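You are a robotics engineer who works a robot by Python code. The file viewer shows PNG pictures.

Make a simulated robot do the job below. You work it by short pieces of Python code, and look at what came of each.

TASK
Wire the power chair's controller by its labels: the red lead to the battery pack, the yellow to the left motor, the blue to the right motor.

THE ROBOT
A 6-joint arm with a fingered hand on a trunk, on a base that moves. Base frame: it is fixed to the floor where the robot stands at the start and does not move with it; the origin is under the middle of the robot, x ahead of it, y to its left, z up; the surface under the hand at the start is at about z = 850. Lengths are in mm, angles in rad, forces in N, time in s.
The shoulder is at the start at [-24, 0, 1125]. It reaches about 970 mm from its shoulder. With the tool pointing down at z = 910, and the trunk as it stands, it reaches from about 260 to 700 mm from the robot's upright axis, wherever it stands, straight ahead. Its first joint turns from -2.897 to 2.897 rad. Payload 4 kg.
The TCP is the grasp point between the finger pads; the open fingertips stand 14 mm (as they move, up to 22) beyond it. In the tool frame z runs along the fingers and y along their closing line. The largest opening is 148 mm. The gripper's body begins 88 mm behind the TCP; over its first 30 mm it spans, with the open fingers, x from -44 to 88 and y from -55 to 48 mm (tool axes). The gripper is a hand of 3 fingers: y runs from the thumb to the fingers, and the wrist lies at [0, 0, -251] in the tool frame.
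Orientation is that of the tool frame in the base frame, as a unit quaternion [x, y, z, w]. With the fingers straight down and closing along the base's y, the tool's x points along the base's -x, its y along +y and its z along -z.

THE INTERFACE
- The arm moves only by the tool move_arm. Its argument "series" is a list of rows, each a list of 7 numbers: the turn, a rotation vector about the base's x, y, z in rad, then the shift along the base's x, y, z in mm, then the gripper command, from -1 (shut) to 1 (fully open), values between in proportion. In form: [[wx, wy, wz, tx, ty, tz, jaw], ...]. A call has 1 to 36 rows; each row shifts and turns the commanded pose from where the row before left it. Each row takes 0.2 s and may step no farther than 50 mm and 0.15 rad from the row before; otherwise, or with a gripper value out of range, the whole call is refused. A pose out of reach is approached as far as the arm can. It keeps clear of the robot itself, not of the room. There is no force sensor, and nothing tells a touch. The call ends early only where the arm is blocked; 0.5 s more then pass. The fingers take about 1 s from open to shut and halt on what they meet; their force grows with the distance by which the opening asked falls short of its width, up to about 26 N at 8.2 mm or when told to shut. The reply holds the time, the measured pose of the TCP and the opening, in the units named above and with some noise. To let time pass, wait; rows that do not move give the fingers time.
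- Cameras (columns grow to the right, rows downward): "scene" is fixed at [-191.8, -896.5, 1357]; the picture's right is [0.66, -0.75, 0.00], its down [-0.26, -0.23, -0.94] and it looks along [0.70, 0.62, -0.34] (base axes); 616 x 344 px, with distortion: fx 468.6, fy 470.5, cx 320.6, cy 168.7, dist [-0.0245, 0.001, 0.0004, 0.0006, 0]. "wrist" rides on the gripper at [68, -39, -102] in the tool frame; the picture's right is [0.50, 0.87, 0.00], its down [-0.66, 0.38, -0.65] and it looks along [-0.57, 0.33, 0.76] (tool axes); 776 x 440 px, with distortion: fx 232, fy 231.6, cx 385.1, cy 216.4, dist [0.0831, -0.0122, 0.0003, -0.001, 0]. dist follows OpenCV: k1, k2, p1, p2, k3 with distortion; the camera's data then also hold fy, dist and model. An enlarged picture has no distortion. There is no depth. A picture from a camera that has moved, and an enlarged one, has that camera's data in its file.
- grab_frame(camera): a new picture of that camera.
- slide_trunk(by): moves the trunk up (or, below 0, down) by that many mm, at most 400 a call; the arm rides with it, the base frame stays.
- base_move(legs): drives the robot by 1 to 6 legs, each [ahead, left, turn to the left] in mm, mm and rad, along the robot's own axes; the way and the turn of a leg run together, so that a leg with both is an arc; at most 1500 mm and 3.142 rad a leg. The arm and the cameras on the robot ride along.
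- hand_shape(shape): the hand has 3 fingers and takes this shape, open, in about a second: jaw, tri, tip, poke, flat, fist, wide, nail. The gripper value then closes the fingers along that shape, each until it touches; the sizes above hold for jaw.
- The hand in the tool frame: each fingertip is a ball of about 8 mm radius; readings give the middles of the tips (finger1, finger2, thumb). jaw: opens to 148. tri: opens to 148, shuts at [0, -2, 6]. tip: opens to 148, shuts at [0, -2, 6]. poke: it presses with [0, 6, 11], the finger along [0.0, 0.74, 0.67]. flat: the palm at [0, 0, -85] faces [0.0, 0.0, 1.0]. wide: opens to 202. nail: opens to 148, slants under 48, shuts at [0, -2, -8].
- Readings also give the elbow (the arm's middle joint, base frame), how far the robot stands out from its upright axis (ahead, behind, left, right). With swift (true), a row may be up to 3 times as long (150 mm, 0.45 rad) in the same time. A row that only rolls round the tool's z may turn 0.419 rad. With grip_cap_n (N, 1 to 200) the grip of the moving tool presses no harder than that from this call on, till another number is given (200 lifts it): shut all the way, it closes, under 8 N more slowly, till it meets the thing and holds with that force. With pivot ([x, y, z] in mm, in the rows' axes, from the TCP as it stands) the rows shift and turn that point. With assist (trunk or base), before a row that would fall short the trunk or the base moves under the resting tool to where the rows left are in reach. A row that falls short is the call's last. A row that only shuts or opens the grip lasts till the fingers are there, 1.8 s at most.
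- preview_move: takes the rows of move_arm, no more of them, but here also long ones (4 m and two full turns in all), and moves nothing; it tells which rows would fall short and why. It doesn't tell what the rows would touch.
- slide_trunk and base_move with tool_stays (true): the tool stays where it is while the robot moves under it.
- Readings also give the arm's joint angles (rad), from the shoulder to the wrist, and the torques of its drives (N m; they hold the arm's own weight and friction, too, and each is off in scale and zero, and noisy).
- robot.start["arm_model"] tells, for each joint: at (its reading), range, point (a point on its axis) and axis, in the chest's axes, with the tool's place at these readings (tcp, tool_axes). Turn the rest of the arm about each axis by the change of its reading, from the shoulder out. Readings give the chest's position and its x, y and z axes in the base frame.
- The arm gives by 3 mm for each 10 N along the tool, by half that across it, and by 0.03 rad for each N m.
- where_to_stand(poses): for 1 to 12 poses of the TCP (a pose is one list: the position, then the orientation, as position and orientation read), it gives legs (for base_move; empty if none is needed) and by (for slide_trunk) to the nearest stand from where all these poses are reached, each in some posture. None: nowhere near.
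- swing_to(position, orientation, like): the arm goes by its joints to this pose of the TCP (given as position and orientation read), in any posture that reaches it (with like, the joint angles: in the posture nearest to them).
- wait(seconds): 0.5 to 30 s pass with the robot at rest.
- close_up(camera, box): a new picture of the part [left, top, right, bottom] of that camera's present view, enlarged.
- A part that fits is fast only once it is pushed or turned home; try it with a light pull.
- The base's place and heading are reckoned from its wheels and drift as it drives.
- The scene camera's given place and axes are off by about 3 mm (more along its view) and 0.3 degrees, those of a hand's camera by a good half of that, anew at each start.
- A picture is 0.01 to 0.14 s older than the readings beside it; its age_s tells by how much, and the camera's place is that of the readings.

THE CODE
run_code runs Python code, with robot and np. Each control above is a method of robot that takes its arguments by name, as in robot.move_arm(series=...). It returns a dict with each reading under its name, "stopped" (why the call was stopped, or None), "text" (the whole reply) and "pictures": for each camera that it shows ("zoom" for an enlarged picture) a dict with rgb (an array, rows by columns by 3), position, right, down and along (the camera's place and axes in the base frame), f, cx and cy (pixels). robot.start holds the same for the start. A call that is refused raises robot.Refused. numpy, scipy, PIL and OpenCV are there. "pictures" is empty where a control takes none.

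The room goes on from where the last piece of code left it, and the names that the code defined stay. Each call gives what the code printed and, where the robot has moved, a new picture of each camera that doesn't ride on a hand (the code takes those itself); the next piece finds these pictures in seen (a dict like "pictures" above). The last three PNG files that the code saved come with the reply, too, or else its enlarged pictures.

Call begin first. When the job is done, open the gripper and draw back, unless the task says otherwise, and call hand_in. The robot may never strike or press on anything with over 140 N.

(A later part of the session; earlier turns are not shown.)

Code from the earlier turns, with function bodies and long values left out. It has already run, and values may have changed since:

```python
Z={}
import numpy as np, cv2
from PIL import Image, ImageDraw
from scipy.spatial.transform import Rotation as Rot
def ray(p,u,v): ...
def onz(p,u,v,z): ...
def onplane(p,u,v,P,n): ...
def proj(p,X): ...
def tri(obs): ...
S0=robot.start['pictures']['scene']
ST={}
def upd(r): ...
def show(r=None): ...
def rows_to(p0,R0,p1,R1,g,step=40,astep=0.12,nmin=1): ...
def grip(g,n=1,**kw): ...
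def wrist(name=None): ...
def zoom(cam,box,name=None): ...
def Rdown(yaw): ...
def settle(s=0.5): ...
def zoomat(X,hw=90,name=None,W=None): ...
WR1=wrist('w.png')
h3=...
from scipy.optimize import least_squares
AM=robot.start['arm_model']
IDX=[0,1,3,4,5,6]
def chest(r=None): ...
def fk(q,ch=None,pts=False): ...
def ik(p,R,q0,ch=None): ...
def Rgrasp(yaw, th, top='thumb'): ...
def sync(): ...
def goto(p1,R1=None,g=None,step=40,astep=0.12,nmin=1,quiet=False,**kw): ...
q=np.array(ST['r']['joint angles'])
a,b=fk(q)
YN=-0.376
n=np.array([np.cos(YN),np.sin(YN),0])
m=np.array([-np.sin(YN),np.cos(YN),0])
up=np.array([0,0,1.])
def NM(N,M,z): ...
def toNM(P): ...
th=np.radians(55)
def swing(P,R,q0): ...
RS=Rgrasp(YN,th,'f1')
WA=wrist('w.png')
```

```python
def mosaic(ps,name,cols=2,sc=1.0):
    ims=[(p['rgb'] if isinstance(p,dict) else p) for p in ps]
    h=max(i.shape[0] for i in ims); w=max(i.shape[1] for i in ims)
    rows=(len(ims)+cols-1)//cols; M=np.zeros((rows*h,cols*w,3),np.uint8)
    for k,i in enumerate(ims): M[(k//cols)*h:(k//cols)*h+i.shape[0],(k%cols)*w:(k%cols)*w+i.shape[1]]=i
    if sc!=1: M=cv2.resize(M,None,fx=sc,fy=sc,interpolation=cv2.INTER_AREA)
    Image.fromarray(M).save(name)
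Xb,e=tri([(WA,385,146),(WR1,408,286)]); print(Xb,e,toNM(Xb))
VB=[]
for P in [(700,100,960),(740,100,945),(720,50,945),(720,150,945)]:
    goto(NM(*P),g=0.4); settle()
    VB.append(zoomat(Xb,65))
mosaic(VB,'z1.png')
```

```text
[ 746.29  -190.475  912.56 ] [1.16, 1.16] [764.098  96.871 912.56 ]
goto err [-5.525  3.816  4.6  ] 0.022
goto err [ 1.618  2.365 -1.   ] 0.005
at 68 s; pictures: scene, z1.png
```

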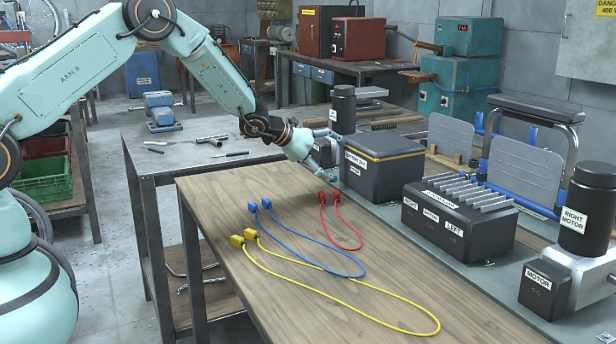

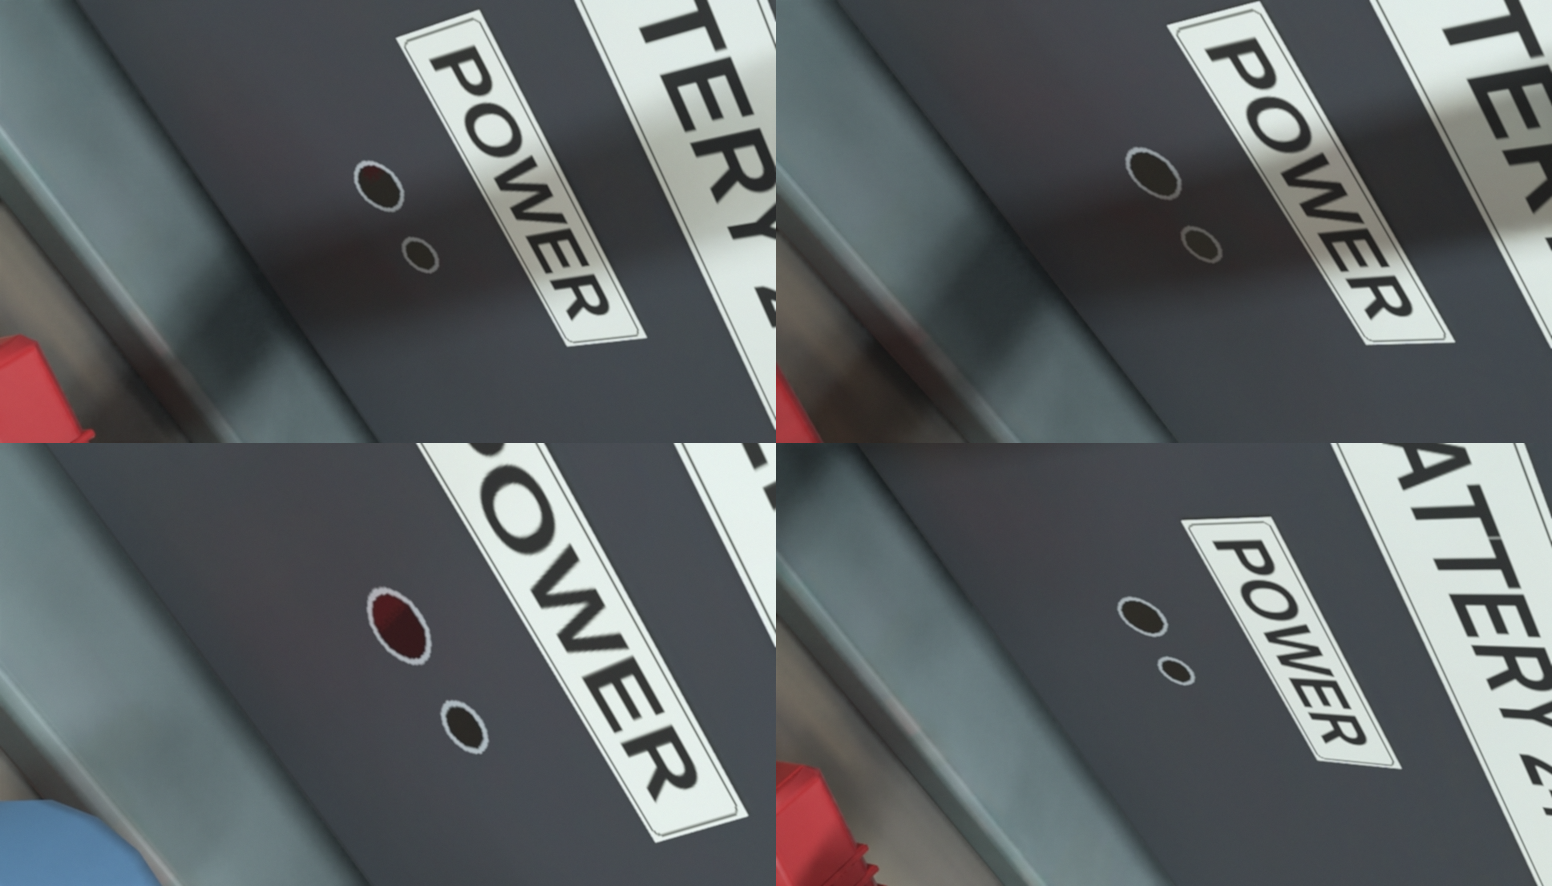

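```python
goto(NM(660,130,1000)); settle()
zb=zoom('scene',[295,130,395,190])
mosaic([Z['bat'],zb],'z1.png')
def ringfit(p,u,v,rad=45):
    g=cv2.cvtColor(p['rgb'],cv2.COLOR_RGB2GRAY).astype(float)
    g=cv2.GaussianBlur(g,(0,0),1.0)
    from scipy.ndimage import map_coordinates
    for it in range(2):
        pts=[]
        for a in np.linspace(0,2*np.pi,72,endpoint=False):
            s=np.arange(3,rad,0.25); pr=map_coordinates(g,[v+s*np.sin(a),u+s*np.cos(a)],order=1,mode='nearest')
            base=pr[:8].min(); 
            from scipy.signal import find_peaks
            pk,_=find_peaks(pr,prominence=12)
            if len(pk): pts.append([u+s[pk[0]]*np.cos(a),v+s[pk[0]]*np.sin(a)])
        pts=np.array(pts,np.float32)
        for k in range(4):
            (cu,cv_),(A,B),an=cv2.fitEllipse(pts)
            t=np.radians(an); d=pts-[cu,cv_]; x=d@[np.cos(t),np.sin(t)]; y=d@[-np.sin(t),np.cos(t)]
            e=np.abs(np.hypot(x/(A/2),y/(B/2))-1); pts=pts[e<=max(0.05,np.percentile(e,80))]
        u,v=cu,cv_
    return u,v,A,B
big=[(379,186),(1154-776,173),(399,626-443),(1143-776,617-443)]
sm=[(420,255),(1202-776,244),(465,727-443),(1176-776,671-443)]
for L in (big,sm):
    obs=[]
    for p,(u,v) in zip(VB,L):
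        f=ringfit(p,u,v); print(np.round(f,1)); obs.append((p,f[0],f[1]))
    X,e=tri(obs); print(X,toNM(X),e, 'dia',[round(ringfit(p,u,v)[3]*np.linalg.norm(X-p['position'])/p['f'],2) for p,u,v in obs])
for p in VB: print(p['R'].inv().apply(p['position']-p['tcp']),toNM(p['tcp']),p['f'],p['cx'],p['cy'])
```

```text
[378.6 185.8  35.2  55.3]
[377.  173.1  35.   61.4]
[398.7 182.9  45.8  80.6]
[366.1 173.4  28.   51.6]
[ 755.206 -193.701  903.913] [773.575  97.144 903.913] [0.27, 0.51, 1.33, 0.91] dia [np.float64(8.39), np.float64(8.18), np.float64(10.1), np.float64(7.89)]
[419.9 254.6  24.4  39.1]
[425.1 244.   23.8  43. ]
[464.1 283.6  31.7  55.5]
[399.8 227.6  19.2  36.8]
[ 750.668 -205.031  903.908] [773.515  84.94  903.908] [0.25, 0.48, 1.33, 0.92] dia [np.float64(6.06), np.float64(5.88), np.float64(7.02), np.float64(5.81)]
[  67.431  -38.402 -102.236] [699.544  99.742 960.7  ] 1396.2 396.5 641.2
[  67.722  -40.382 -103.338] [730.988 100.975 947.5  ] 1394.6 444.3 473.9
[  67.807  -37.318 -101.854] [722.702  50.614 950.1  ] 1421.7 692.7 909.9
[  67.576  -39.235 -102.05 ] [720.468 152.405 944.2  ] 1394.6 201.2 265.6
at 70 s; pictures: scene, z1.png
```

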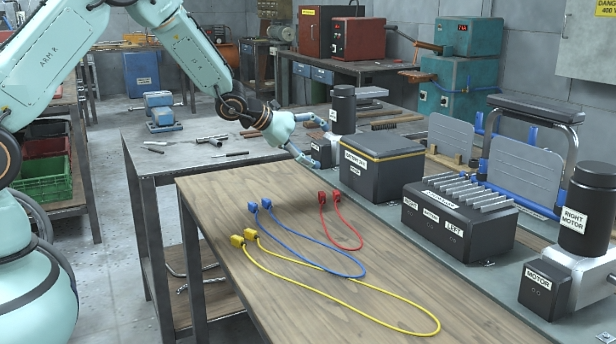

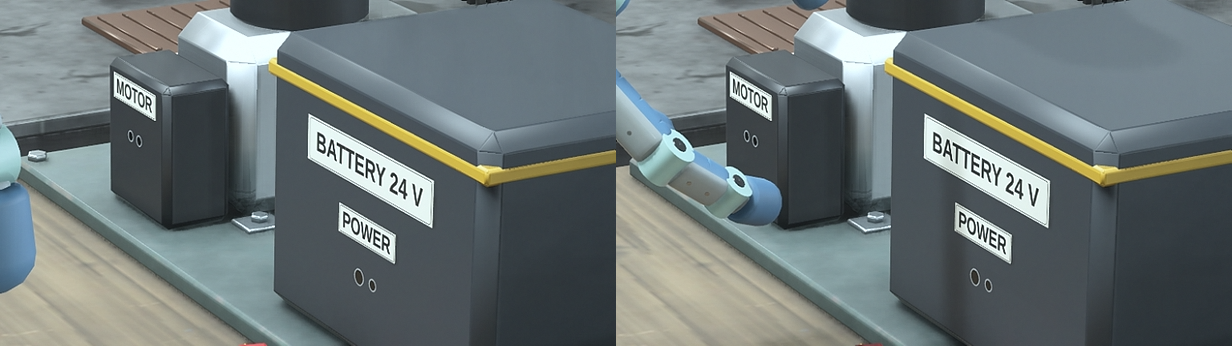

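```python
def ortho(p,O,ex,ey,xr,yr,res=1.0):
    xs=np.arange(xr[0],xr[1],res); ys=np.arange(yr[0],yr[1],res)
    X,Y=np.meshgrid(xs,ys); P=np.array(O)+X[...,None]*ex+Y[...,None]*ey
    uv=proj(p,P.reshape(-1,3)).reshape(*X.shape,2).astype(np.float32)
    dep=(P-np.array(p['position']))@np.array(p['along'])
    ang=dep/np.linalg.norm(P-np.array(p['position']),axis=2)
    uv[ang<0.42]=-10
    return cv2.remap(p['rgb'],uv[...,0],uv[...,1],cv2.INTER_CUBIC)
LOG=[]
def look(P,R=None,g=None):
    goto(P,R,g); r=settle(); W=wrist(); W['J']=np.array(r['joint angles']); W['ch']=chest(r); W['cmd']=(ST['cp'].copy(),ST['cR']); LOG.append(W); return W
Ws=[]
for M in [290,60,-140,-270]:
    Ws.append(look(NM(640,M,990),g=1))
    a,b=fk(Ws[-1]['J']); print(M,'read-cmd',ST['p']-ST['cp'],'fk-cmd',a-ST['cp'],'cam-cmd',Ws[-1]['position']-ST['cR'].apply([68,-39,-102])-ST['cp'],Ws[-1]['J'])
mosaic(Ws,'w.png')
```

```text
290 read-cmd [-0.279 -1.231  2.2  ] fk-cmd [0.386 0.537 0.438] cam-cmd [-1.264 -0.556  1.429] [-0.204  0.641  0.     1.644  1.276 -0.504  0.148]
goto err [-1.522 -0.099 -2.8  ] 0.004
60 read-cmd [-1.222  0.201 -2.8  ] fk-cmd [-0.568  0.806 -3.094] cam-cmd [-2.108 -0.124 -1.271] [ 0.23   0.496  0.     1.972  0.255 -0.421  0.927]
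goto err [-1.782 -3.17  -0.7  ] 0.003
-140 read-cmd [-1.582 -2.77  -0.9  ] fk-cmd [-0.584 -2.036 -1.616] cam-cmd [-0.867 -3.396 -0.271] [ 0.667  0.543  0.     1.916 -0.663 -0.469  1.559]
goto err [-1.045 -2.052 -2.7  ] 0.004
-270 read-cmd [ 0.255 -3.552 -2.5  ] fk-cmd [-0.544 -2.781 -2.206] cam-cmd [-0.931 -2.277 -0.971] [ 0.906  0.66   0.     1.716 -1.136 -0.543  1.894]
at 78 s; pictures: scene, w.png
```

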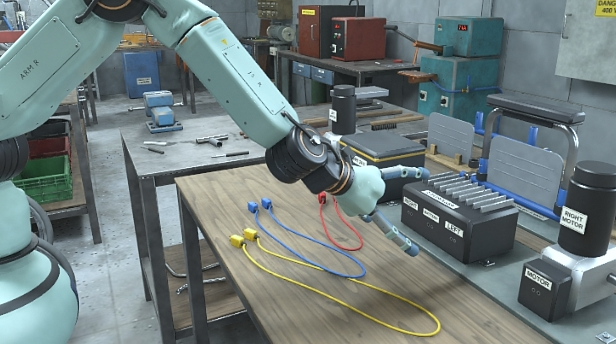

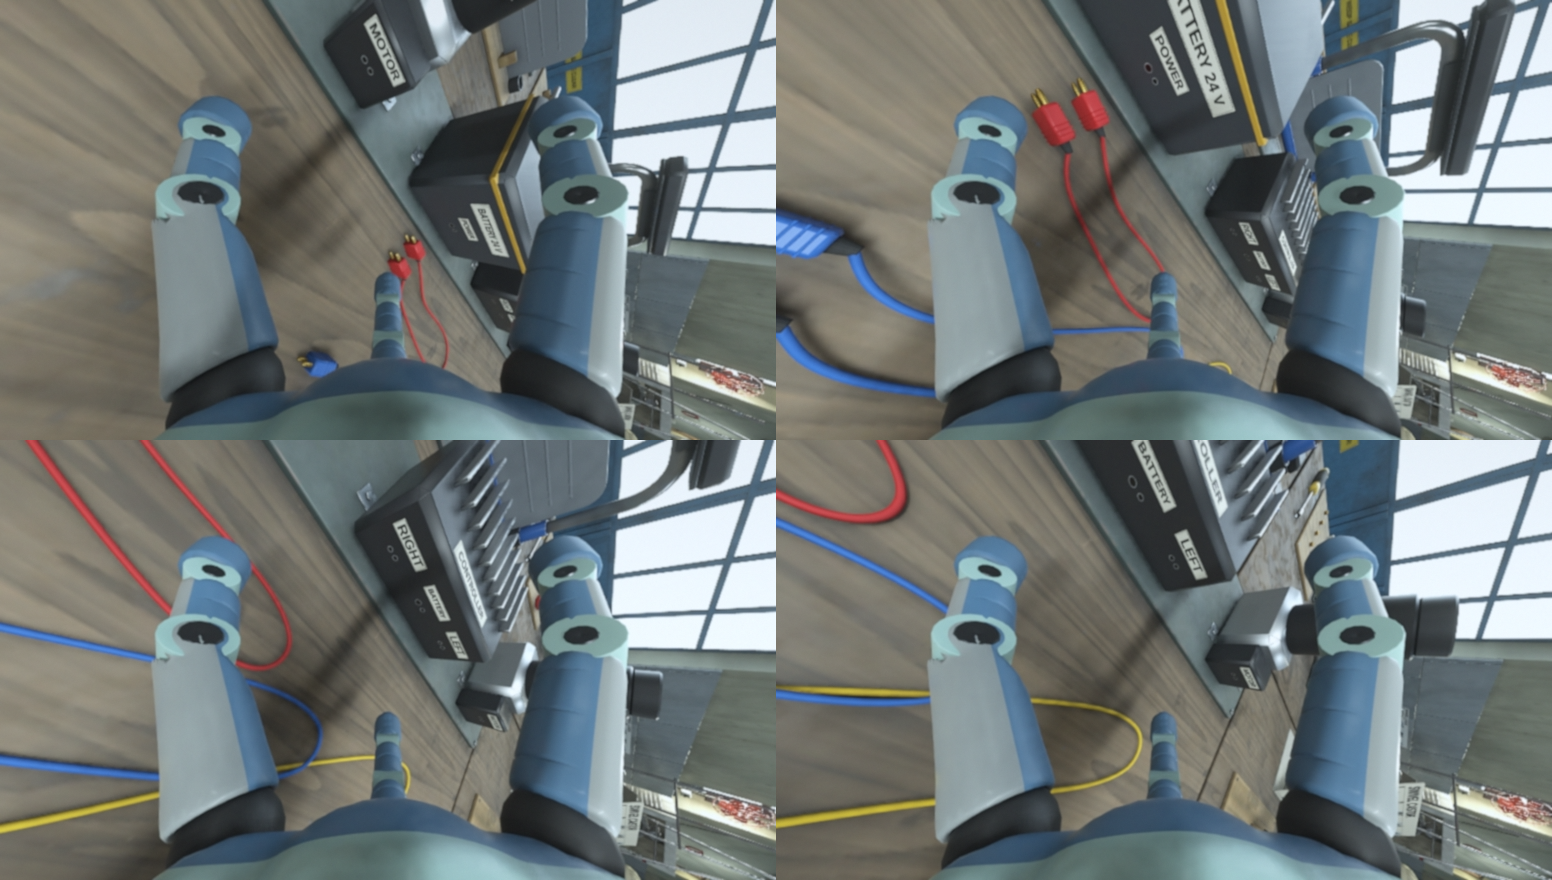

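```python
def ortho_face(p,N=773.5,Mr=(450,-560),zr=(1060,840),res=0.66):
    im=ortho(p,NM(N,0,0),-m,-up,(-Mr[0],-Mr[1]),(-zr[0],-zr[1]),res).copy()
    for M in range(-550,451,50):
        x=int((Mr[0]-M)/res); cv2.line(im,(x,0),(x,8),(255,255,0),1); cv2.putText(im,str(M),(x-12,20),0,0.35,(255,255,0),1)
    for z in range(850,1051,50):
        y=int((zr[0]-z)/res); cv2.line(im,(0,y),(8,y),(255,255,0),1); cv2.putText(im,str(z),(10,y+3),0,0.35,(255,255,0),1)
    return im
mosaic([ortho_face(p) for p in [S0,Ws[0],Ws[1],Ws[2]]],'z1.png',cols=1)
```

```text
at 78 s; pictures: z1.png
```

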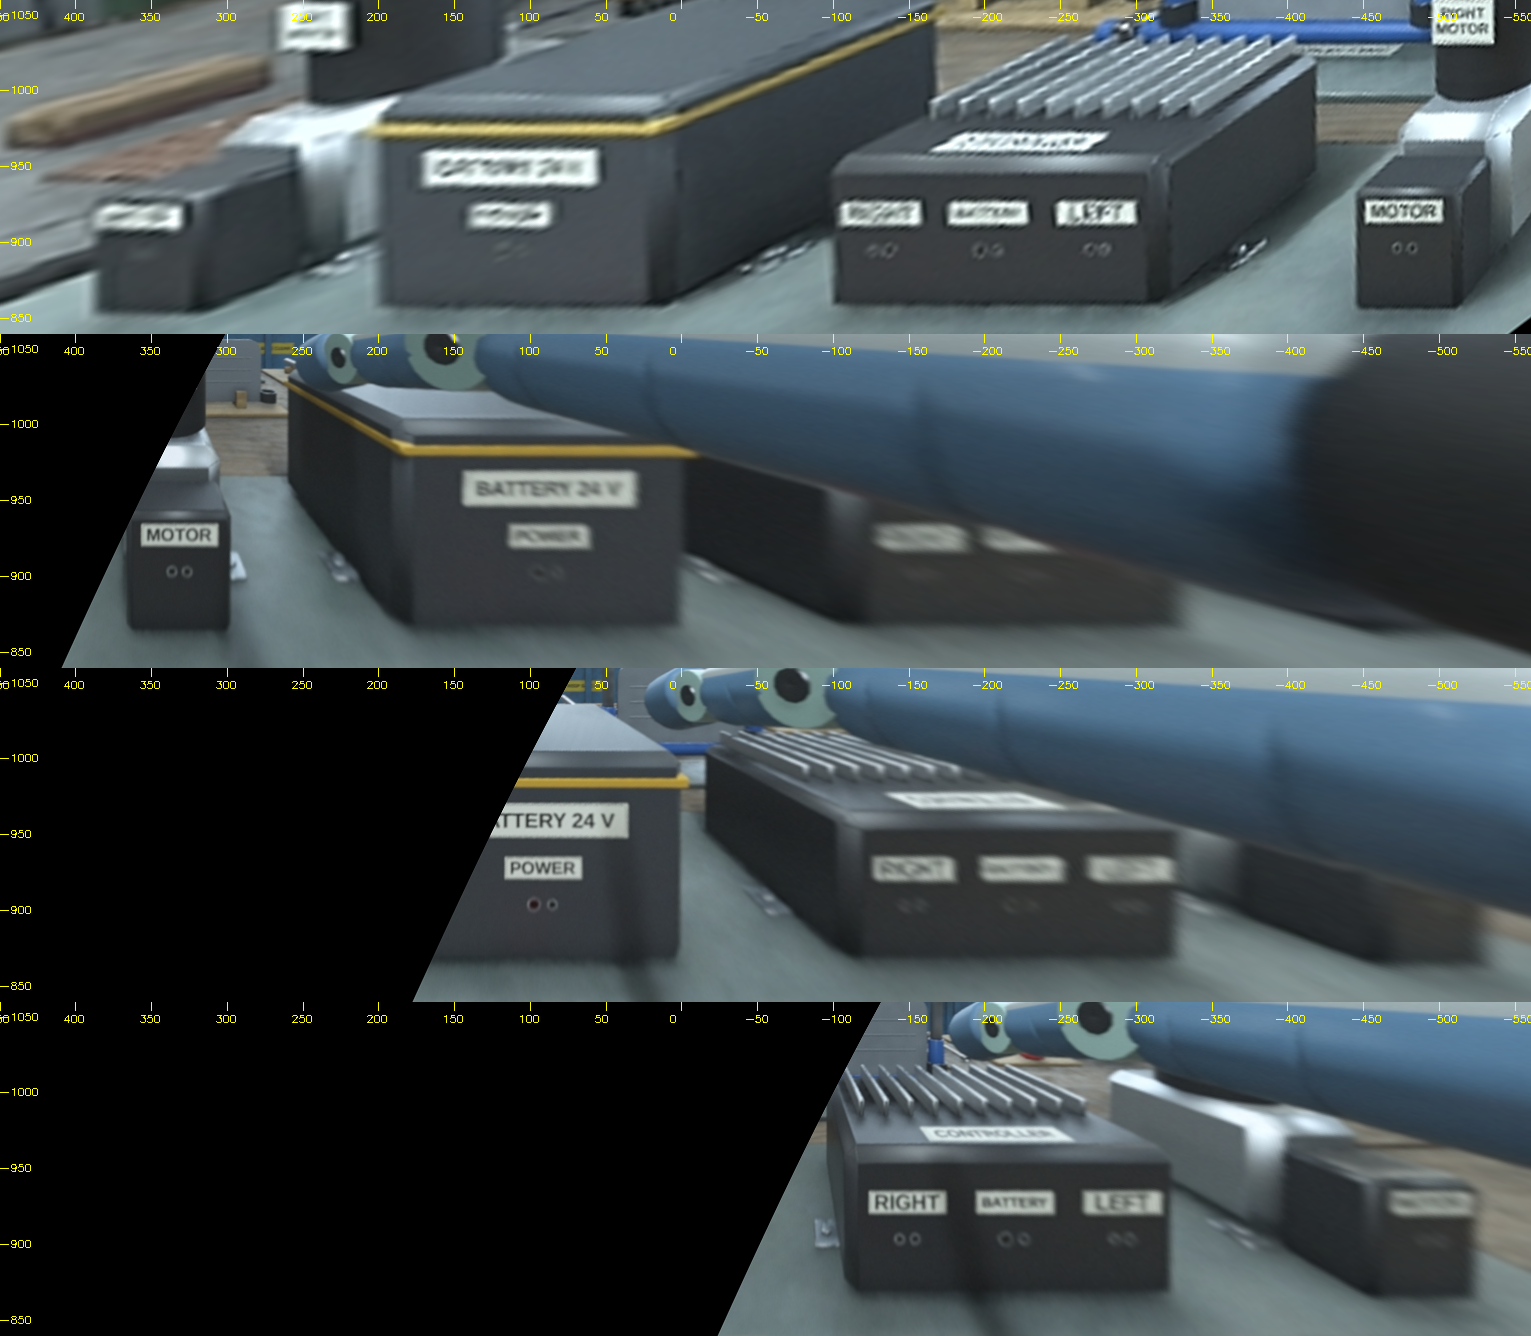

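```python
zl=zoom('scene',[300,85,380,140],'z2.png')
goto(NM(600,-100,1080))
swing([500,-60,1060],Rdown(-1.6),[0.1,0.3,0,1.6,0,1.1,0])
CB=np.array([528,-58,865.])
VBL=[]
for yaw in [-0.9,0.1,-1.9,-2.9,-3.9]:
    R=Rdown(yaw); off=R.apply([30,-17,0])
    W=look([CB[0]+off[0],CB[1]+off[1],915],R,1)
    z=zoomat(CB,70,W=W); z['W']=W; VBL.append(z); print(ST['r']['joint angles'])
mosaic(VBL,'z1.png')
```

```text
ik [ 0.12  0.34  0.    1.59  0.02  1.08 -0.1 ] 0.0
t 82.2 pos [500.2, -60.1, 1059.2] q [0.719, 0.695, -0.001, 0.002] w 147.7 stop None
  tips [[71.0, 41.0, 5.9], [-71.1, 41.6, 5.8], [0.1, -81.6, 6.2]] J [0.119, 0.346, 0.0, 1.587, 0.012, 1.079, -0.091] base [-1.4, 1.0, -0.005] trunk [-275.0, 42.0]
[0.086, 0.532, 0.0, 1.738, 0.017, 0.738, -0.768]
[0.15, 0.55, 0.0, 1.712, 0.026, 0.745, -1.84]
[0.044, 0.583, 0.0, 1.641, 0.012, 0.787, 0.274]
[0.058, 0.658, 0.0, 1.494, 0.009, 0.86, 1.264]
[0.115, 0.679, 0.0, 1.449, 0.026, 0.883, 2.197]
at 97 s; pictures: scene, z2.png, z1.png
```

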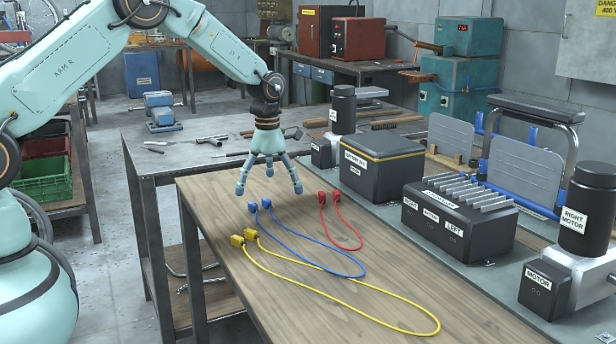

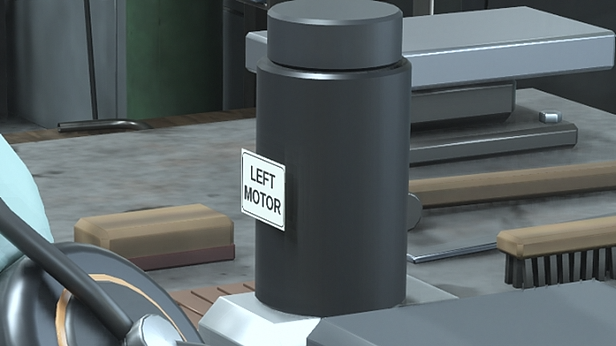

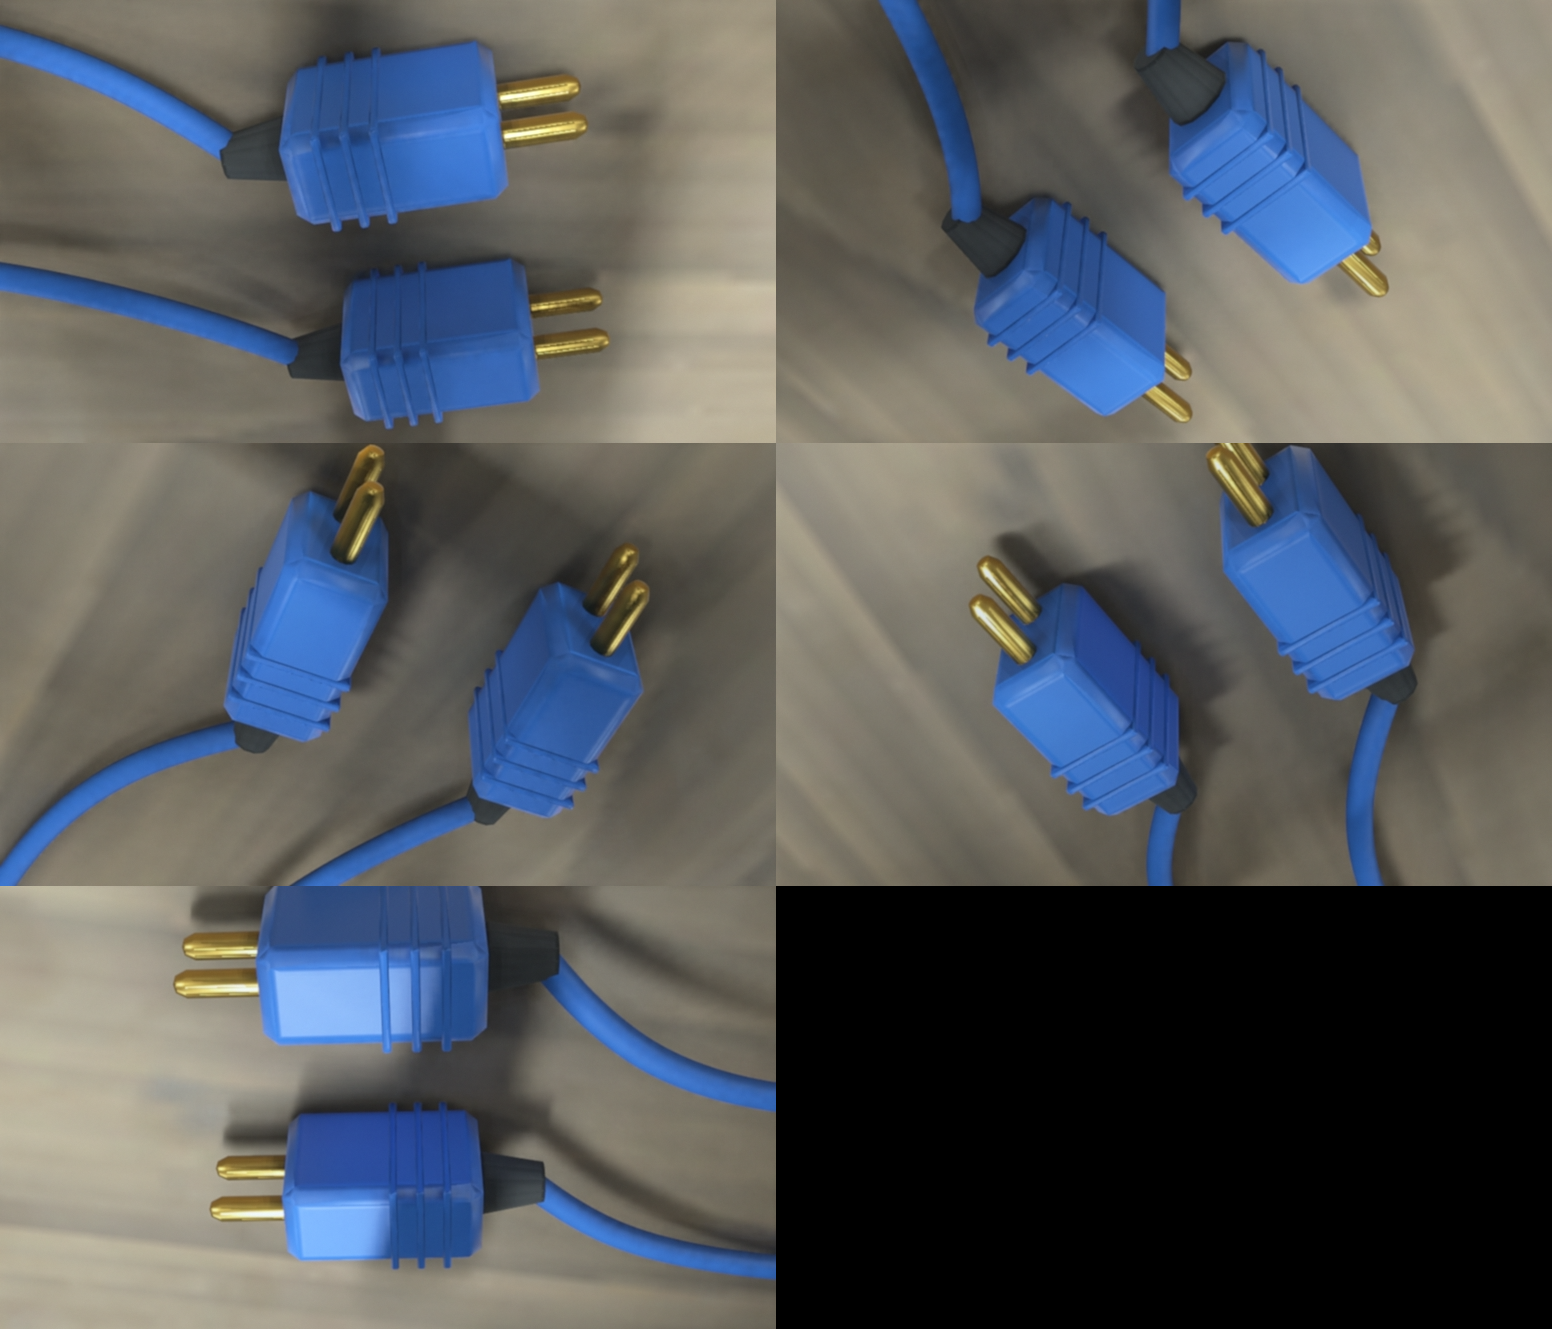

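```python
h4=r'''
from scipy.ndimage import map_coordinates
DIM=dict(L=30.,H=24.,T=16.,c=2.,lp=12.,rp=2.,rb=2.9,s=12.,bl=9.5,b0=4.5,b1=3.2,rib=0.6,x0=5.5,dx=3.7,tl=2.0,tr=0.5)
_an=np.linspace(0,2*np.pi,20,endpoint=False)
def ring(x,y,r): return np.stack([np.full_like(_an,x),y+r*np.cos(_an),r*np.sin(_an)],1)
def parts(D,red=False):
    L,H,T,c=D['L']/2,D['H']/2,D['T']/2,D['c']; V=[]
    for sx in(-1,1):
        for sy in(-1,1):
            for sz in(-1,1):
                V+=[[sx*L,sy*(H-c),sz*(T-c)],[sx*(L-c),sy*H,sz*(T-c)],[sx*(L-c),sy*(H-c),sz*T]]
    P=[np.array(V)]
    for y,r in((D['s']/2,D['rb'] if red else D['rp']),(-D['s']/2,D['rp'])):
        P.append(np.vstack([ring(L,y,r),ring(L+D['lp']-D['tl']*r/2,y,r),ring(L+D['lp'],y,r*D['tr'])]))
    P.append(np.vstack([ring(-L,0,D['b0']),ring(-L-D['bl'],0,D['b1'])]))
    for k in range(3):
        x=-L+D['x0']+k*D['dx']; e=D['rib']; V=[]
        for sx in(-.5,.5):
            for sy in(-1,1):
                for sz in(-1,1): V+=[[x+sx,sy*(H+e),sz*(T+e)]]
        P.append(np.array(V))
    return P
def tf(pose,V): return pose[1].apply(V)+pose[0]
def contour(p,pose,D,red=False,sp=5,mask=None):
    # samples on visible outlines: (part,i,j,w), pixel, normal
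    P=parts(D,red); UV=[proj(p,tf(pose,V)) for V in P]
    Hs=[cv2.convexHull(uv.astype(np.float32),returnPoints=False).ravel() for uv in UV]
    cam=pose[1].inv().apply(np.array(p['position'])-pose[0])
    out=[]
    for k in range(4):
        uv=UV[k]; h=Hs[k]; cen=uv[h].mean(0)
        for i,j in zip(h,np.roll(h,-1)):
            d=uv[j]-uv[i]; l=np.linalg.norm(d)
            if l<1.0: continue
            nn=np.array([d[1],-d[0]])/l
            if nn@(uv[i]-cen)<0: nn=-nn
            cnt=max(1,int(l/sp))
            for w in (np.arange(cnt)+.5)/cnt:
                q=uv[i]+w*d; ok=True
                for k2 in range(len(P)):
                    if k2==k: continue
                    if k in(1,2) and k2==0 and cam[0]>D['L']/2+3: continue
                    if k==3 and k2==0 and cam[0]<-D['L']/2-3: continue
                    if cv2.pointPolygonTest(UV[k2][Hs[k2]].astype(np.float32),(float(q[0]),float(q[1])),True)>-3: ok=False;break
                hh,ww=p['rgb'].shape[:2]
                if not(8<q[0]<ww-8 and 8<q[1]<hh-8): ok=False
                if ok and mask is not None and mask[int(q[1]),int(q[0])]: ok=False
                if ok: out.append((k,i,j,w,q,nn))
    return out
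def feat(p):
    if 'feat' not in p:
        lab=cv2.cvtColor(p['rgb'].astype(np.float32)/255,cv2.COLOR_RGB2LAB); lab[...,0]*=0.6
        p['feat']=cv2.GaussianBlur(lab,(0,0),0.9)
    return p['feat']
def search(p,S,rng):
    F=feat(p); s=np.arange(-rng-1,rng+1.01,0.5); out=[]
    if not S: return out
    Q=np.array([x[4] for x in S]); Nn=np.array([x[5] for x in S]); XY=Q[:,None]+s[None,:,None]*Nn[:,None]
    pr=np.stack([map_coordinates(F[...,c],[XY[...,1],XY[...,0]],order=1,mode='nearest') for c in range(3)],-1)
    G=np.linalg.norm(pr[:,4:]-pr[:,:-4],axis=2); ss=s[2:-2]
    Gw=G*np.exp(-0.5*(ss/(rng*0.9))**2)
    for x,g,gw in zip(S,G,Gw):
        i=int(np.argmax(gw))
        while 0<i<len(g)-1 and max(g[i-1],g[i+1])>g[i]: i+= 1 if g[i+1]>g[i-1] else -1
        if g[i]<2.0 or i in(0,len(g)-1): continue
        o=0.5*(g[i-1]-g[i+1])/(g[i-1]-2*g[i]+g[i+1]-1e-9)
        out.append(x[:4]+(x[4]+(ss[i]+0.5*o)*x[5],x[5]))
    return out
def pack(S):
    return (np.array([x[0] for x in S]),np.array([x[1] for x in S]),np.array([x[2] for x in S]),np.array([x[3] for x in S]),np.array([x[4] for x in S]),np.array([x[5] for x in S]))
def resid(p,pose,P,pk):
    k,i,j,w,q,nn=pk; off=np.cumsum([0]+[len(v) for v in P]); V=np.vstack(P)
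    X=V[off[k]+i]*(1-w[:,None])+V[off[k]+j]*w[:,None]
    return ((proj(p,tf(pose,X))-q)*nn).sum(1)
def overlay(p,poses,D=None,red=False,col=(0,255,0),im=None):
    D=D or DIM; im=p['rgb'].copy() if im is None else im
    for pose in poses:
        for V in parts(D,red)[:4]:
            uv=proj(p,tf(pose,V)); h=cv2.convexHull((uv*16).astype(np.int32))
            cv2.polylines(im,[h],True,col,1,cv2.LINE_AA,4)
    return im
def pose_edge(c,yaw,roll=np.pi/2): return (np.array(c,float),Rot.from_euler('z',yaw)*Rot.from_euler('x',roll))
'''
open('helpers4.py','w').write(h4); exec(h4)
V=VBL
T={'b1u':[(V[0],587,124),(V[1],610,292),(V[2],376,43),(V[3],200,156),(V[4],210,324)],
'b1l':[(V[0],579,86),(V[2],375,4),(V[3],208,117),(V[4],216,282)],
'b2u':[(V[0],608,339),(V[1],414,417),(V[2],642,142),(V[3],436,6),(V[4],174,98)],
'b2l':[(V[0],602,298),(V[1],413,375),(V[2],631,106),(V[4],183,60)],
'b1b':[(V[0],222,158),(V[1],377,58),(V[4],545,294)],
'b2b':[(V[0],290,360),(V[1],182,215),(V[4],558,68)]}
X={}
for k,v in T.items(): X[k],e=tri(v); print(k,X[k],e)
PB=[]
for b in('b1','b2'):
    tip=(X[b+'u']+X[b+'l'])/2; d=tip-X[b+'b']; print(np.linalg.norm(d),np.degrees(np.arctan2(d[1],d[0])))
    yaw=np.arctan2(d[1],d[0]); PB.append(pose_edge(tip-27*np.array([np.cos(yaw),np.sin(yaw),0]),yaw))
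mosaic([overlay(v,PB) for v in V],'z1.png')
```

```text
b1u [519.186 -27.263 869.597] [1.52, 2.97, 1.2, 2.75, 1.06]
b1l [519.942 -27.658 859.81 ] [1.79, 0.87, 2.08, 1.14]
b2u [557.64  -34.748 869.491] [1.28, 2.99, 1.12, 2.39, 1.16]
b2l [557.207 -34.237 859.76 ] [1.24, 2.34, 1.61, 1.59]
b1b [508.354 -76.16  864.778] [1.08, 1.9, 2.11]
b2b [546.86  -83.661 864.342] [1.54, 1.96, 2.09]
49.97270453543523 77.03705258372513
50.291096143796196 77.87436346947624
at 97 s; pictures: z1.png
```

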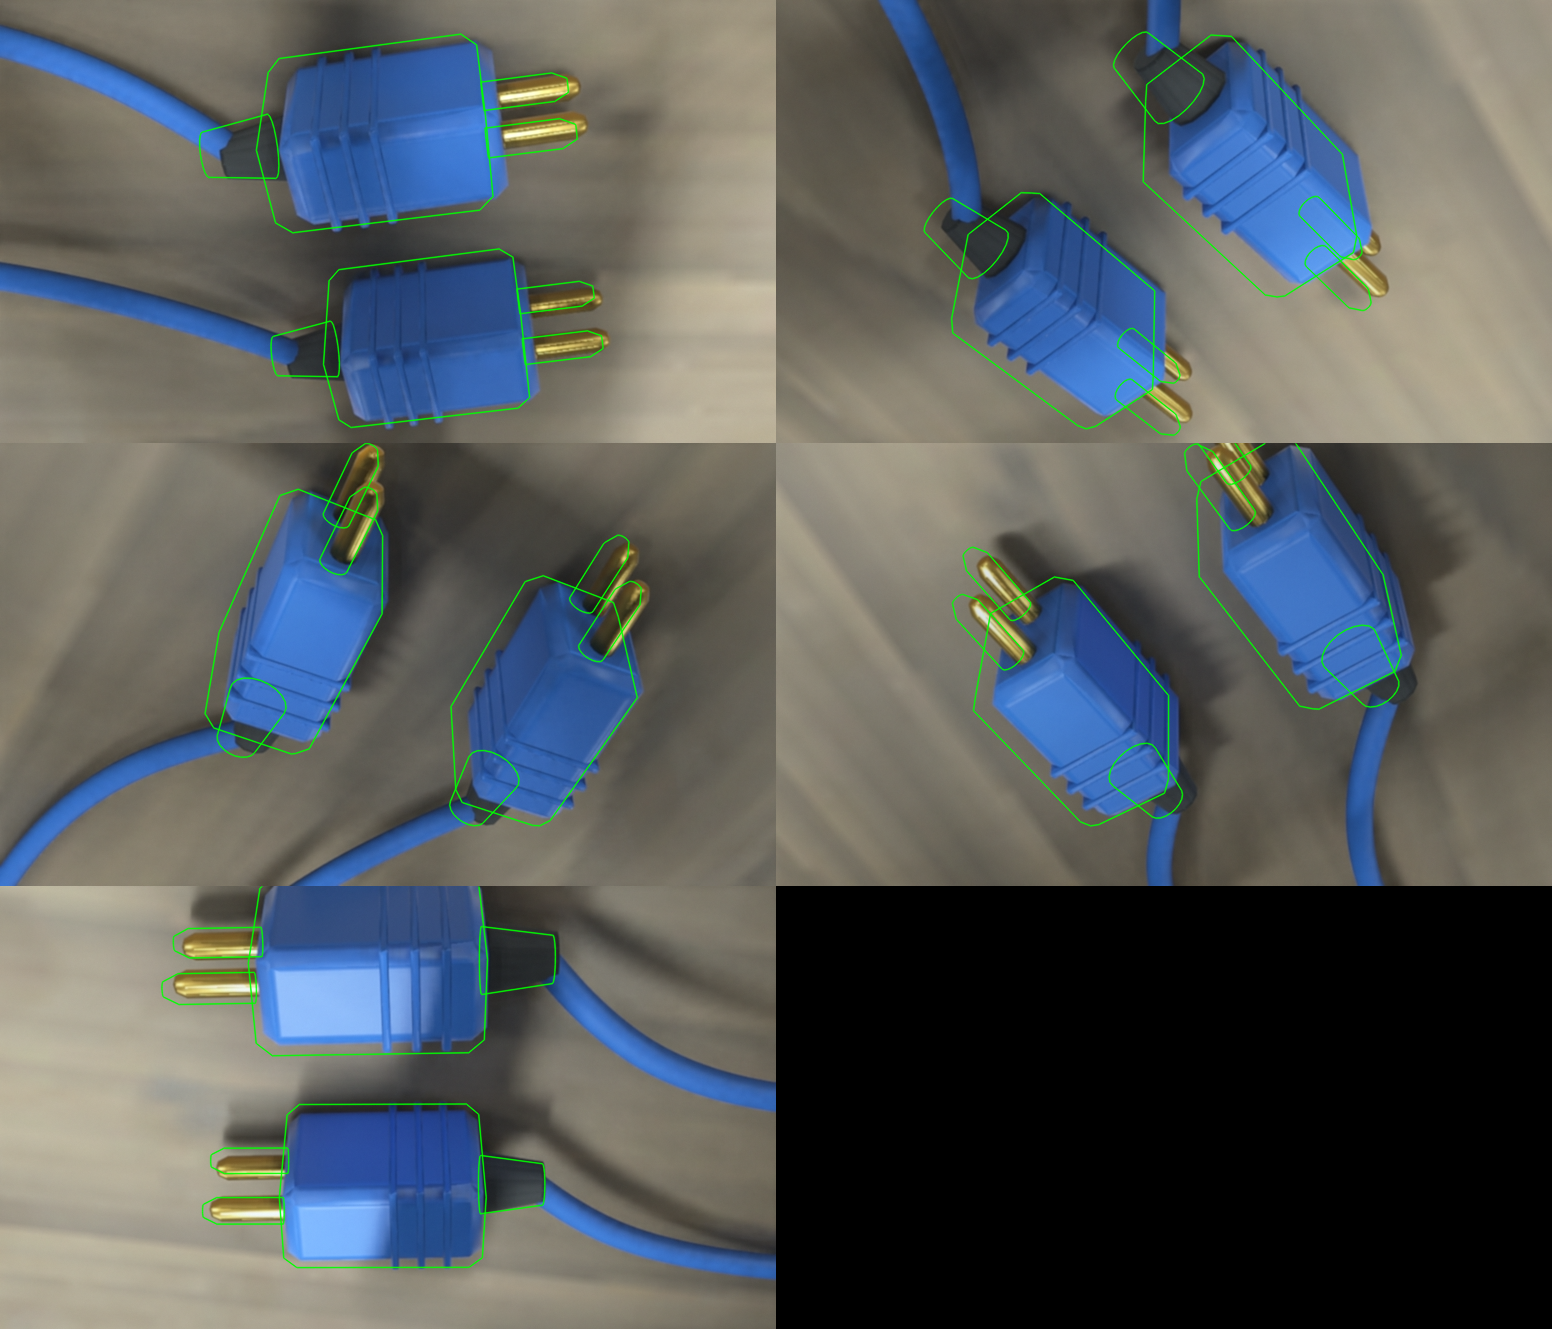

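```python
def adjcam(p,dt,dr):
    C=np.stack([p['right'],p['down'],p['along']],1).astype(float)
    u,s_,vt=np.linalg.svd(C); C=u@vt
    q=dict(p); q['position']=np.array(p['position'])+C@dt; C2=C@Rot.from_rotvec(dr).as_matrix()
    q['right'],q['down'],q['along']=C2.T
    return q
for v in V: feat(v)
keys=['L','H','T','c','lp','rp','s','bl','b0','b1','tl','tr']
D0=dict(DIM); D0.update(L=29,H=22,T=14.5,s=10,rp=1.8,bl=9,b0=4.2,b1=2.8)
def unpack(x):
    D=dict(D0); D.update({k:D0[k]+x[i] for i,k in enumerate(keys)}); o=len(keys)
    poses=[pose_edge(PB[b][0]+[x[o+3*b],x[o+3*b+1],x[o+6]],np.radians(77.4)+x[o+3*b+2]/50) for b in range(2)]; o+=7
    ct=x[o:o+3]; cr=x[o+3:o+6]/300; o+=6
    cams=[adjcam(v,ct+x[o+6*i:o+6*i+3],cr+x[o+6*i+3:o+6*i+6]/300) for i,v in enumerate(V)]
    return D,poses,cams,ct,cr
nx=len(keys)+7+6+6*len(V); x=np.zeros(nx); o=len(keys)+7
sig=np.r_[np.full(len(keys),2.),np.full(7,20.),[2,2,2],[1,1,1],np.tile([.8,.8,.8,.4,.4,.4],len(V))]
# init with the clicked points
def f0(x):
    D,poses,cams,_,_=unpack(x); r=[]
    for k,obs in T.items():
        b=int(k[1])-1; loc={'u':[D['L']/2+D['lp'],D['s']/2,0],'l':[D['L']/2+D['lp'],-D['s']/2,0],'b':[-D['L']/2-D['bl'],0,0]}[k[2]]
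        for p,u,v in obs:
            i=[id(a) for a in V].index(id(p)); r+=list((proj(cams[i],tf(poses[b],np.array(loc)))[0]-[u,v])/3)
    return np.r_[r,x/sig]
x=least_squares(f0,x).x
for rng in [10,7,5,4,3]:
    D,poses,cams,ct,cr=unpack(x)
    PK=[[pack(search(c,contour(c,ps,D),rng)) for ps in poses] for c in cams]
    def f1(x):
        D,poses,cams,_,_=unpack(x); P=parts(D)
        r=np.concatenate([resid(c,ps,P,pk) for c,pks in zip(cams,PK) for ps,pk in zip(poses,pks)])
        r=np.sign(r)*np.sqrt(np.log1p(r*r))/1.5
        return np.r_[r,x/sig]
    s=least_squares(f1,x,max_nfev=15); x=s.x
D,poses,cams,ct,cr=unpack(x)
print({k:round(float(v),2) for k,v in D.items()}); print([(p[0],p[1].as_euler('xyz',degrees=True)) for p in poses]); print('cam',ct,np.degrees(cr)); print(x[o+6:].reshape(-1,6))
for v,c in zip(V,cams):
    W=v['W']; a,b=fk(W['J']); Ri=W['R'].inv()
    print('cam in tool: read',Ri.apply(c['position']-W['tcp']),'fk',Ri.apply(c['position']-a),'cmd',Ri.apply(c['position']-W['cmd'][0]))
mosaic([overlay(c,poses,D) for c in cams[:4]],'z1.png')
```

```text
{'L': 29.52, 'H': 21.61, 'T': 14.77, 'c': 1.97, 'lp': 11.36, 'rp': 1.82, 'rb': 2.9, 's': 9.84, 'bl': 9.74, 'b0': 4.83, 'b1': 3.07, 'rib': 0.6, 'x0': 5.5, 'dx': 3.7, 'tl': 1.67, 'tr': 0.55}
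[(array([513.468, -52.855, 863.694]), array([90.   ,  0.   , 78.511])), (array([552.05 , -60.535, 863.616]), array([90.   ,  0.   , 78.609]))]
cam [-1.296  0.028  0.004] [ 0.155 -0.134 -0.081]
[[ 0.128 -0.052 -0.211  0.405 -0.018  0.227]
 [-0.48   0.849 -0.576  0.099  0.076  0.19 ]
 [ 0.187 -0.161  0.39   0.111  0.069 -0.155]
 [-0.771 -0.449 -0.045 -0.133 -0.298 -0.226]
 [ 0.729 -0.183  0.442 -0.353  0.059 -0.103]]
cam in tool: read [  66.512  -39.293 -101.235] fk [  67.122  -40.767 -101.929] cmd [  68.857  -39.399 -102.927]
cam in tool: read [  65.812  -39.962 -102.298] fk [  66.36   -41.409 -103.115] cmd [  66.925  -40.54  -102.   ]
cam in tool: read [  67.819  -38.582 -101.974] fk [  66.453  -39.084 -103.764] cmd [  68.296  -40.974 -103.169]
cam in tool: read [  67.755  -40.609 -102.883] fk [  67.764  -39.47  -103.825] cmd [  68.452  -41.585 -102.084]
cam in tool: read [  66.698  -41.538 -102.965] fk [  68.635  -40.057 -102.915] cmd [  66.428  -40.994 -102.266]
at 97 s; pictures: z1.png
```

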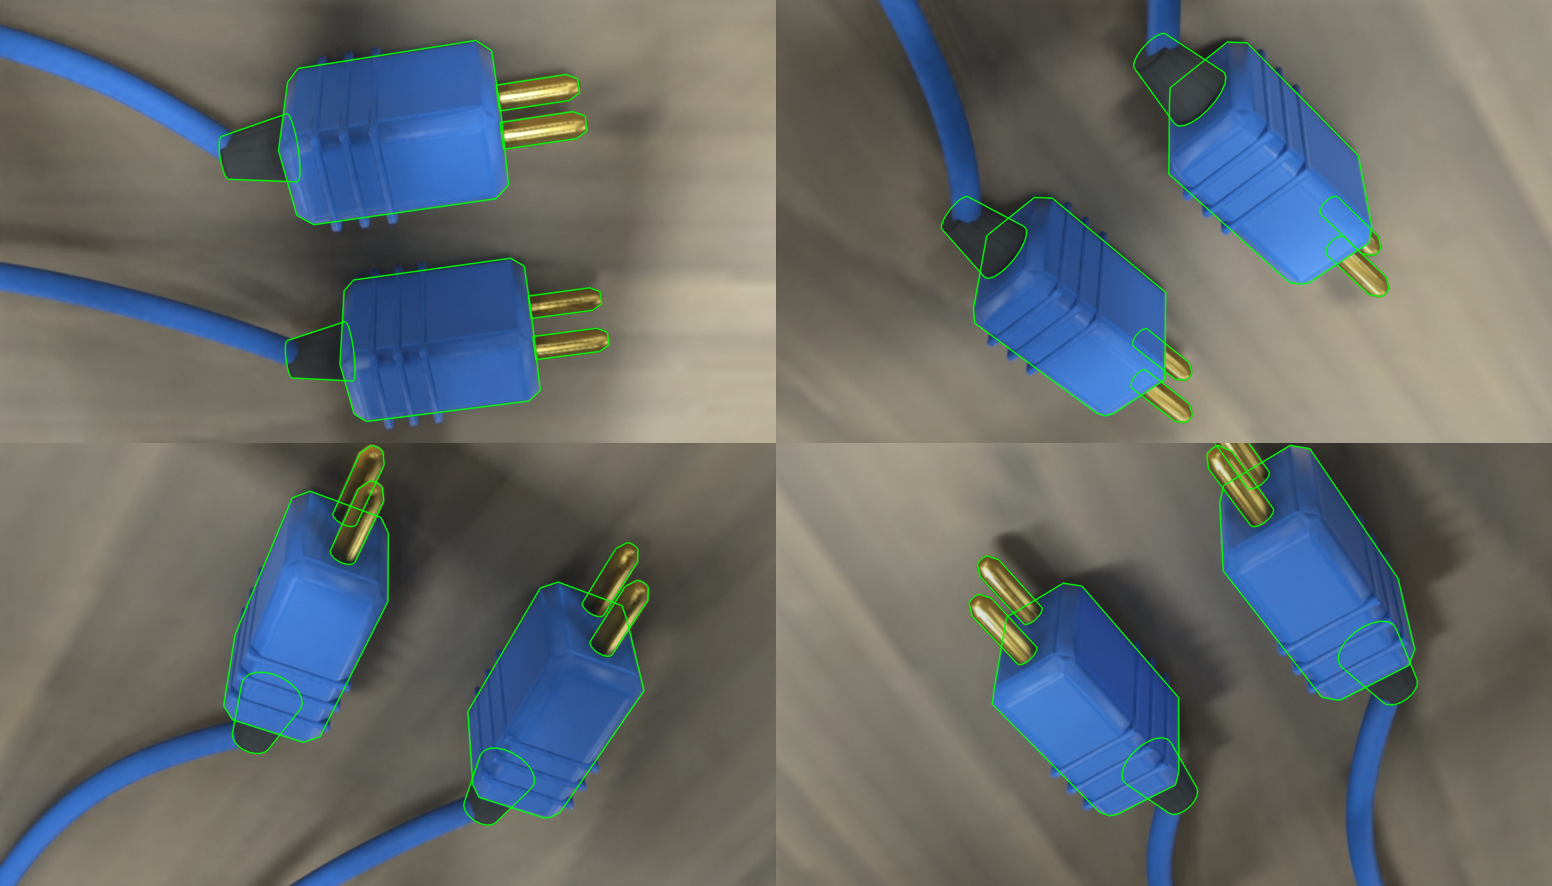

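```python
DIM.update(L=30.,H=22.,T=15.,c=2.,lp=11.55,rp=1.85,s=10.,bl=9.9,b0=4.9,b1=3.1,tl=1.7,tr=0.55,x0=6.0,dx=3.5)
Pv=np.array([330,-300,1100.])
vd=Pv-np.array(S0['position']); az=np.arctan2(vd[1],vd[0])
# thumb's plane square to the scene camera's view
Rv=Rdown(az-np.pi)
goto([500,-60,1050]); goto(Pv,Rv,g=-0.6); grip(-0.6); settle(); show()
c=proj(S0,Pv+[0,0,50])[0]; print(c)
zf1=zoom('scene',[c[0]-110,c[1]-62,c[0]+110,c[1]+62]); t1=np.array(ST['r']['fingertips'])
wf1=zoomat(ST['p'],120)
grip(-0.9,2); settle(); show()
zf2=zoom('scene',[c[0]-110,c[1]-62,c[0]+110,c[1]+62]); t2=np.array(ST['r']['fingertips'])
wf2=zoomat(ST['p'],120)
def ortho_tool(p):
    R=p['R']; im=ortho(p,p['tcp'],R.apply([0,1,0]),R.apply([0,0,1]),(-90,90),(-130,30),0.25).copy()
    for y in range(-80,90,20): cv2.line(im,(int((y+90)*4),0),(int((y+90)*4),640),(255,255,0) if y else (255,0,0),1); cv2.putText(im,str(y),(int((y+90)*4)+2,12),0,0.4,(255,255,0),1)
    for z in range(-120,30,20): cv2.line(im,(0,int((z+130)*4)),(720,int((z+130)*4)),(255,255,0) if z else (255,0,0),1); cv2.putText(im,str(z),(2,int((z+130)*4)-2),0,0.4,(255,255,0),1)
    return im
mosaic([ortho_tool(zf1),ortho_tool(zf2)],'z1.png')
def drawtips(p,tips):
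    im=p['rgb'].copy()
    for t in tips:
        X=p['tcp']+p['R'].apply(t); uv=proj(p,X)[0]; rr=8*p['f']/((X-p['position'])@p['along'])
        cv2.circle(im,(int(uv[0]),int(uv[1])),int(rr),(255,0,0),1,cv2.LINE_AA)
    return im
mosaic([drawtips(wf1,t1),drawtips(wf2,t2)],'z2.png')
```

```text
goto err [0.4 3.3 2. ] 0.004
t 101.8 pos [330.6, -296.6, 1101.8] q [0.91, 0.414, -0.001, 0.001] w 30.1 stop None
  tips [[18.7, 11.4, 6.4], [-18.9, 11.3, 5.9], [-0.3, -23.1, 6.1]] J [0.745, 0.175, 0.0, 1.77, 0.098, 1.101, -0.068] base [-1.4, 1.0, -0.005] trunk [-275.0, 42.0]
[261.601 124.794]
t 104.2 pos [330.6, -296.6, 1101.9] q [0.911, 0.413, -0.001, 0.0] w 7.9 stop None
  tips [[10.1, 4.0, 5.7], [-10.2, 6.1, 6.9], [-0.2, -11.5, 5.3]] J [0.745, 0.175, 0.0, 1.77, 0.098, 1.101, -0.068] base [-1.4, 1.0, -0.005] trunk [-275.0, 42.0]
at 104 s; pictures: scene, z1.png, z2.png
```

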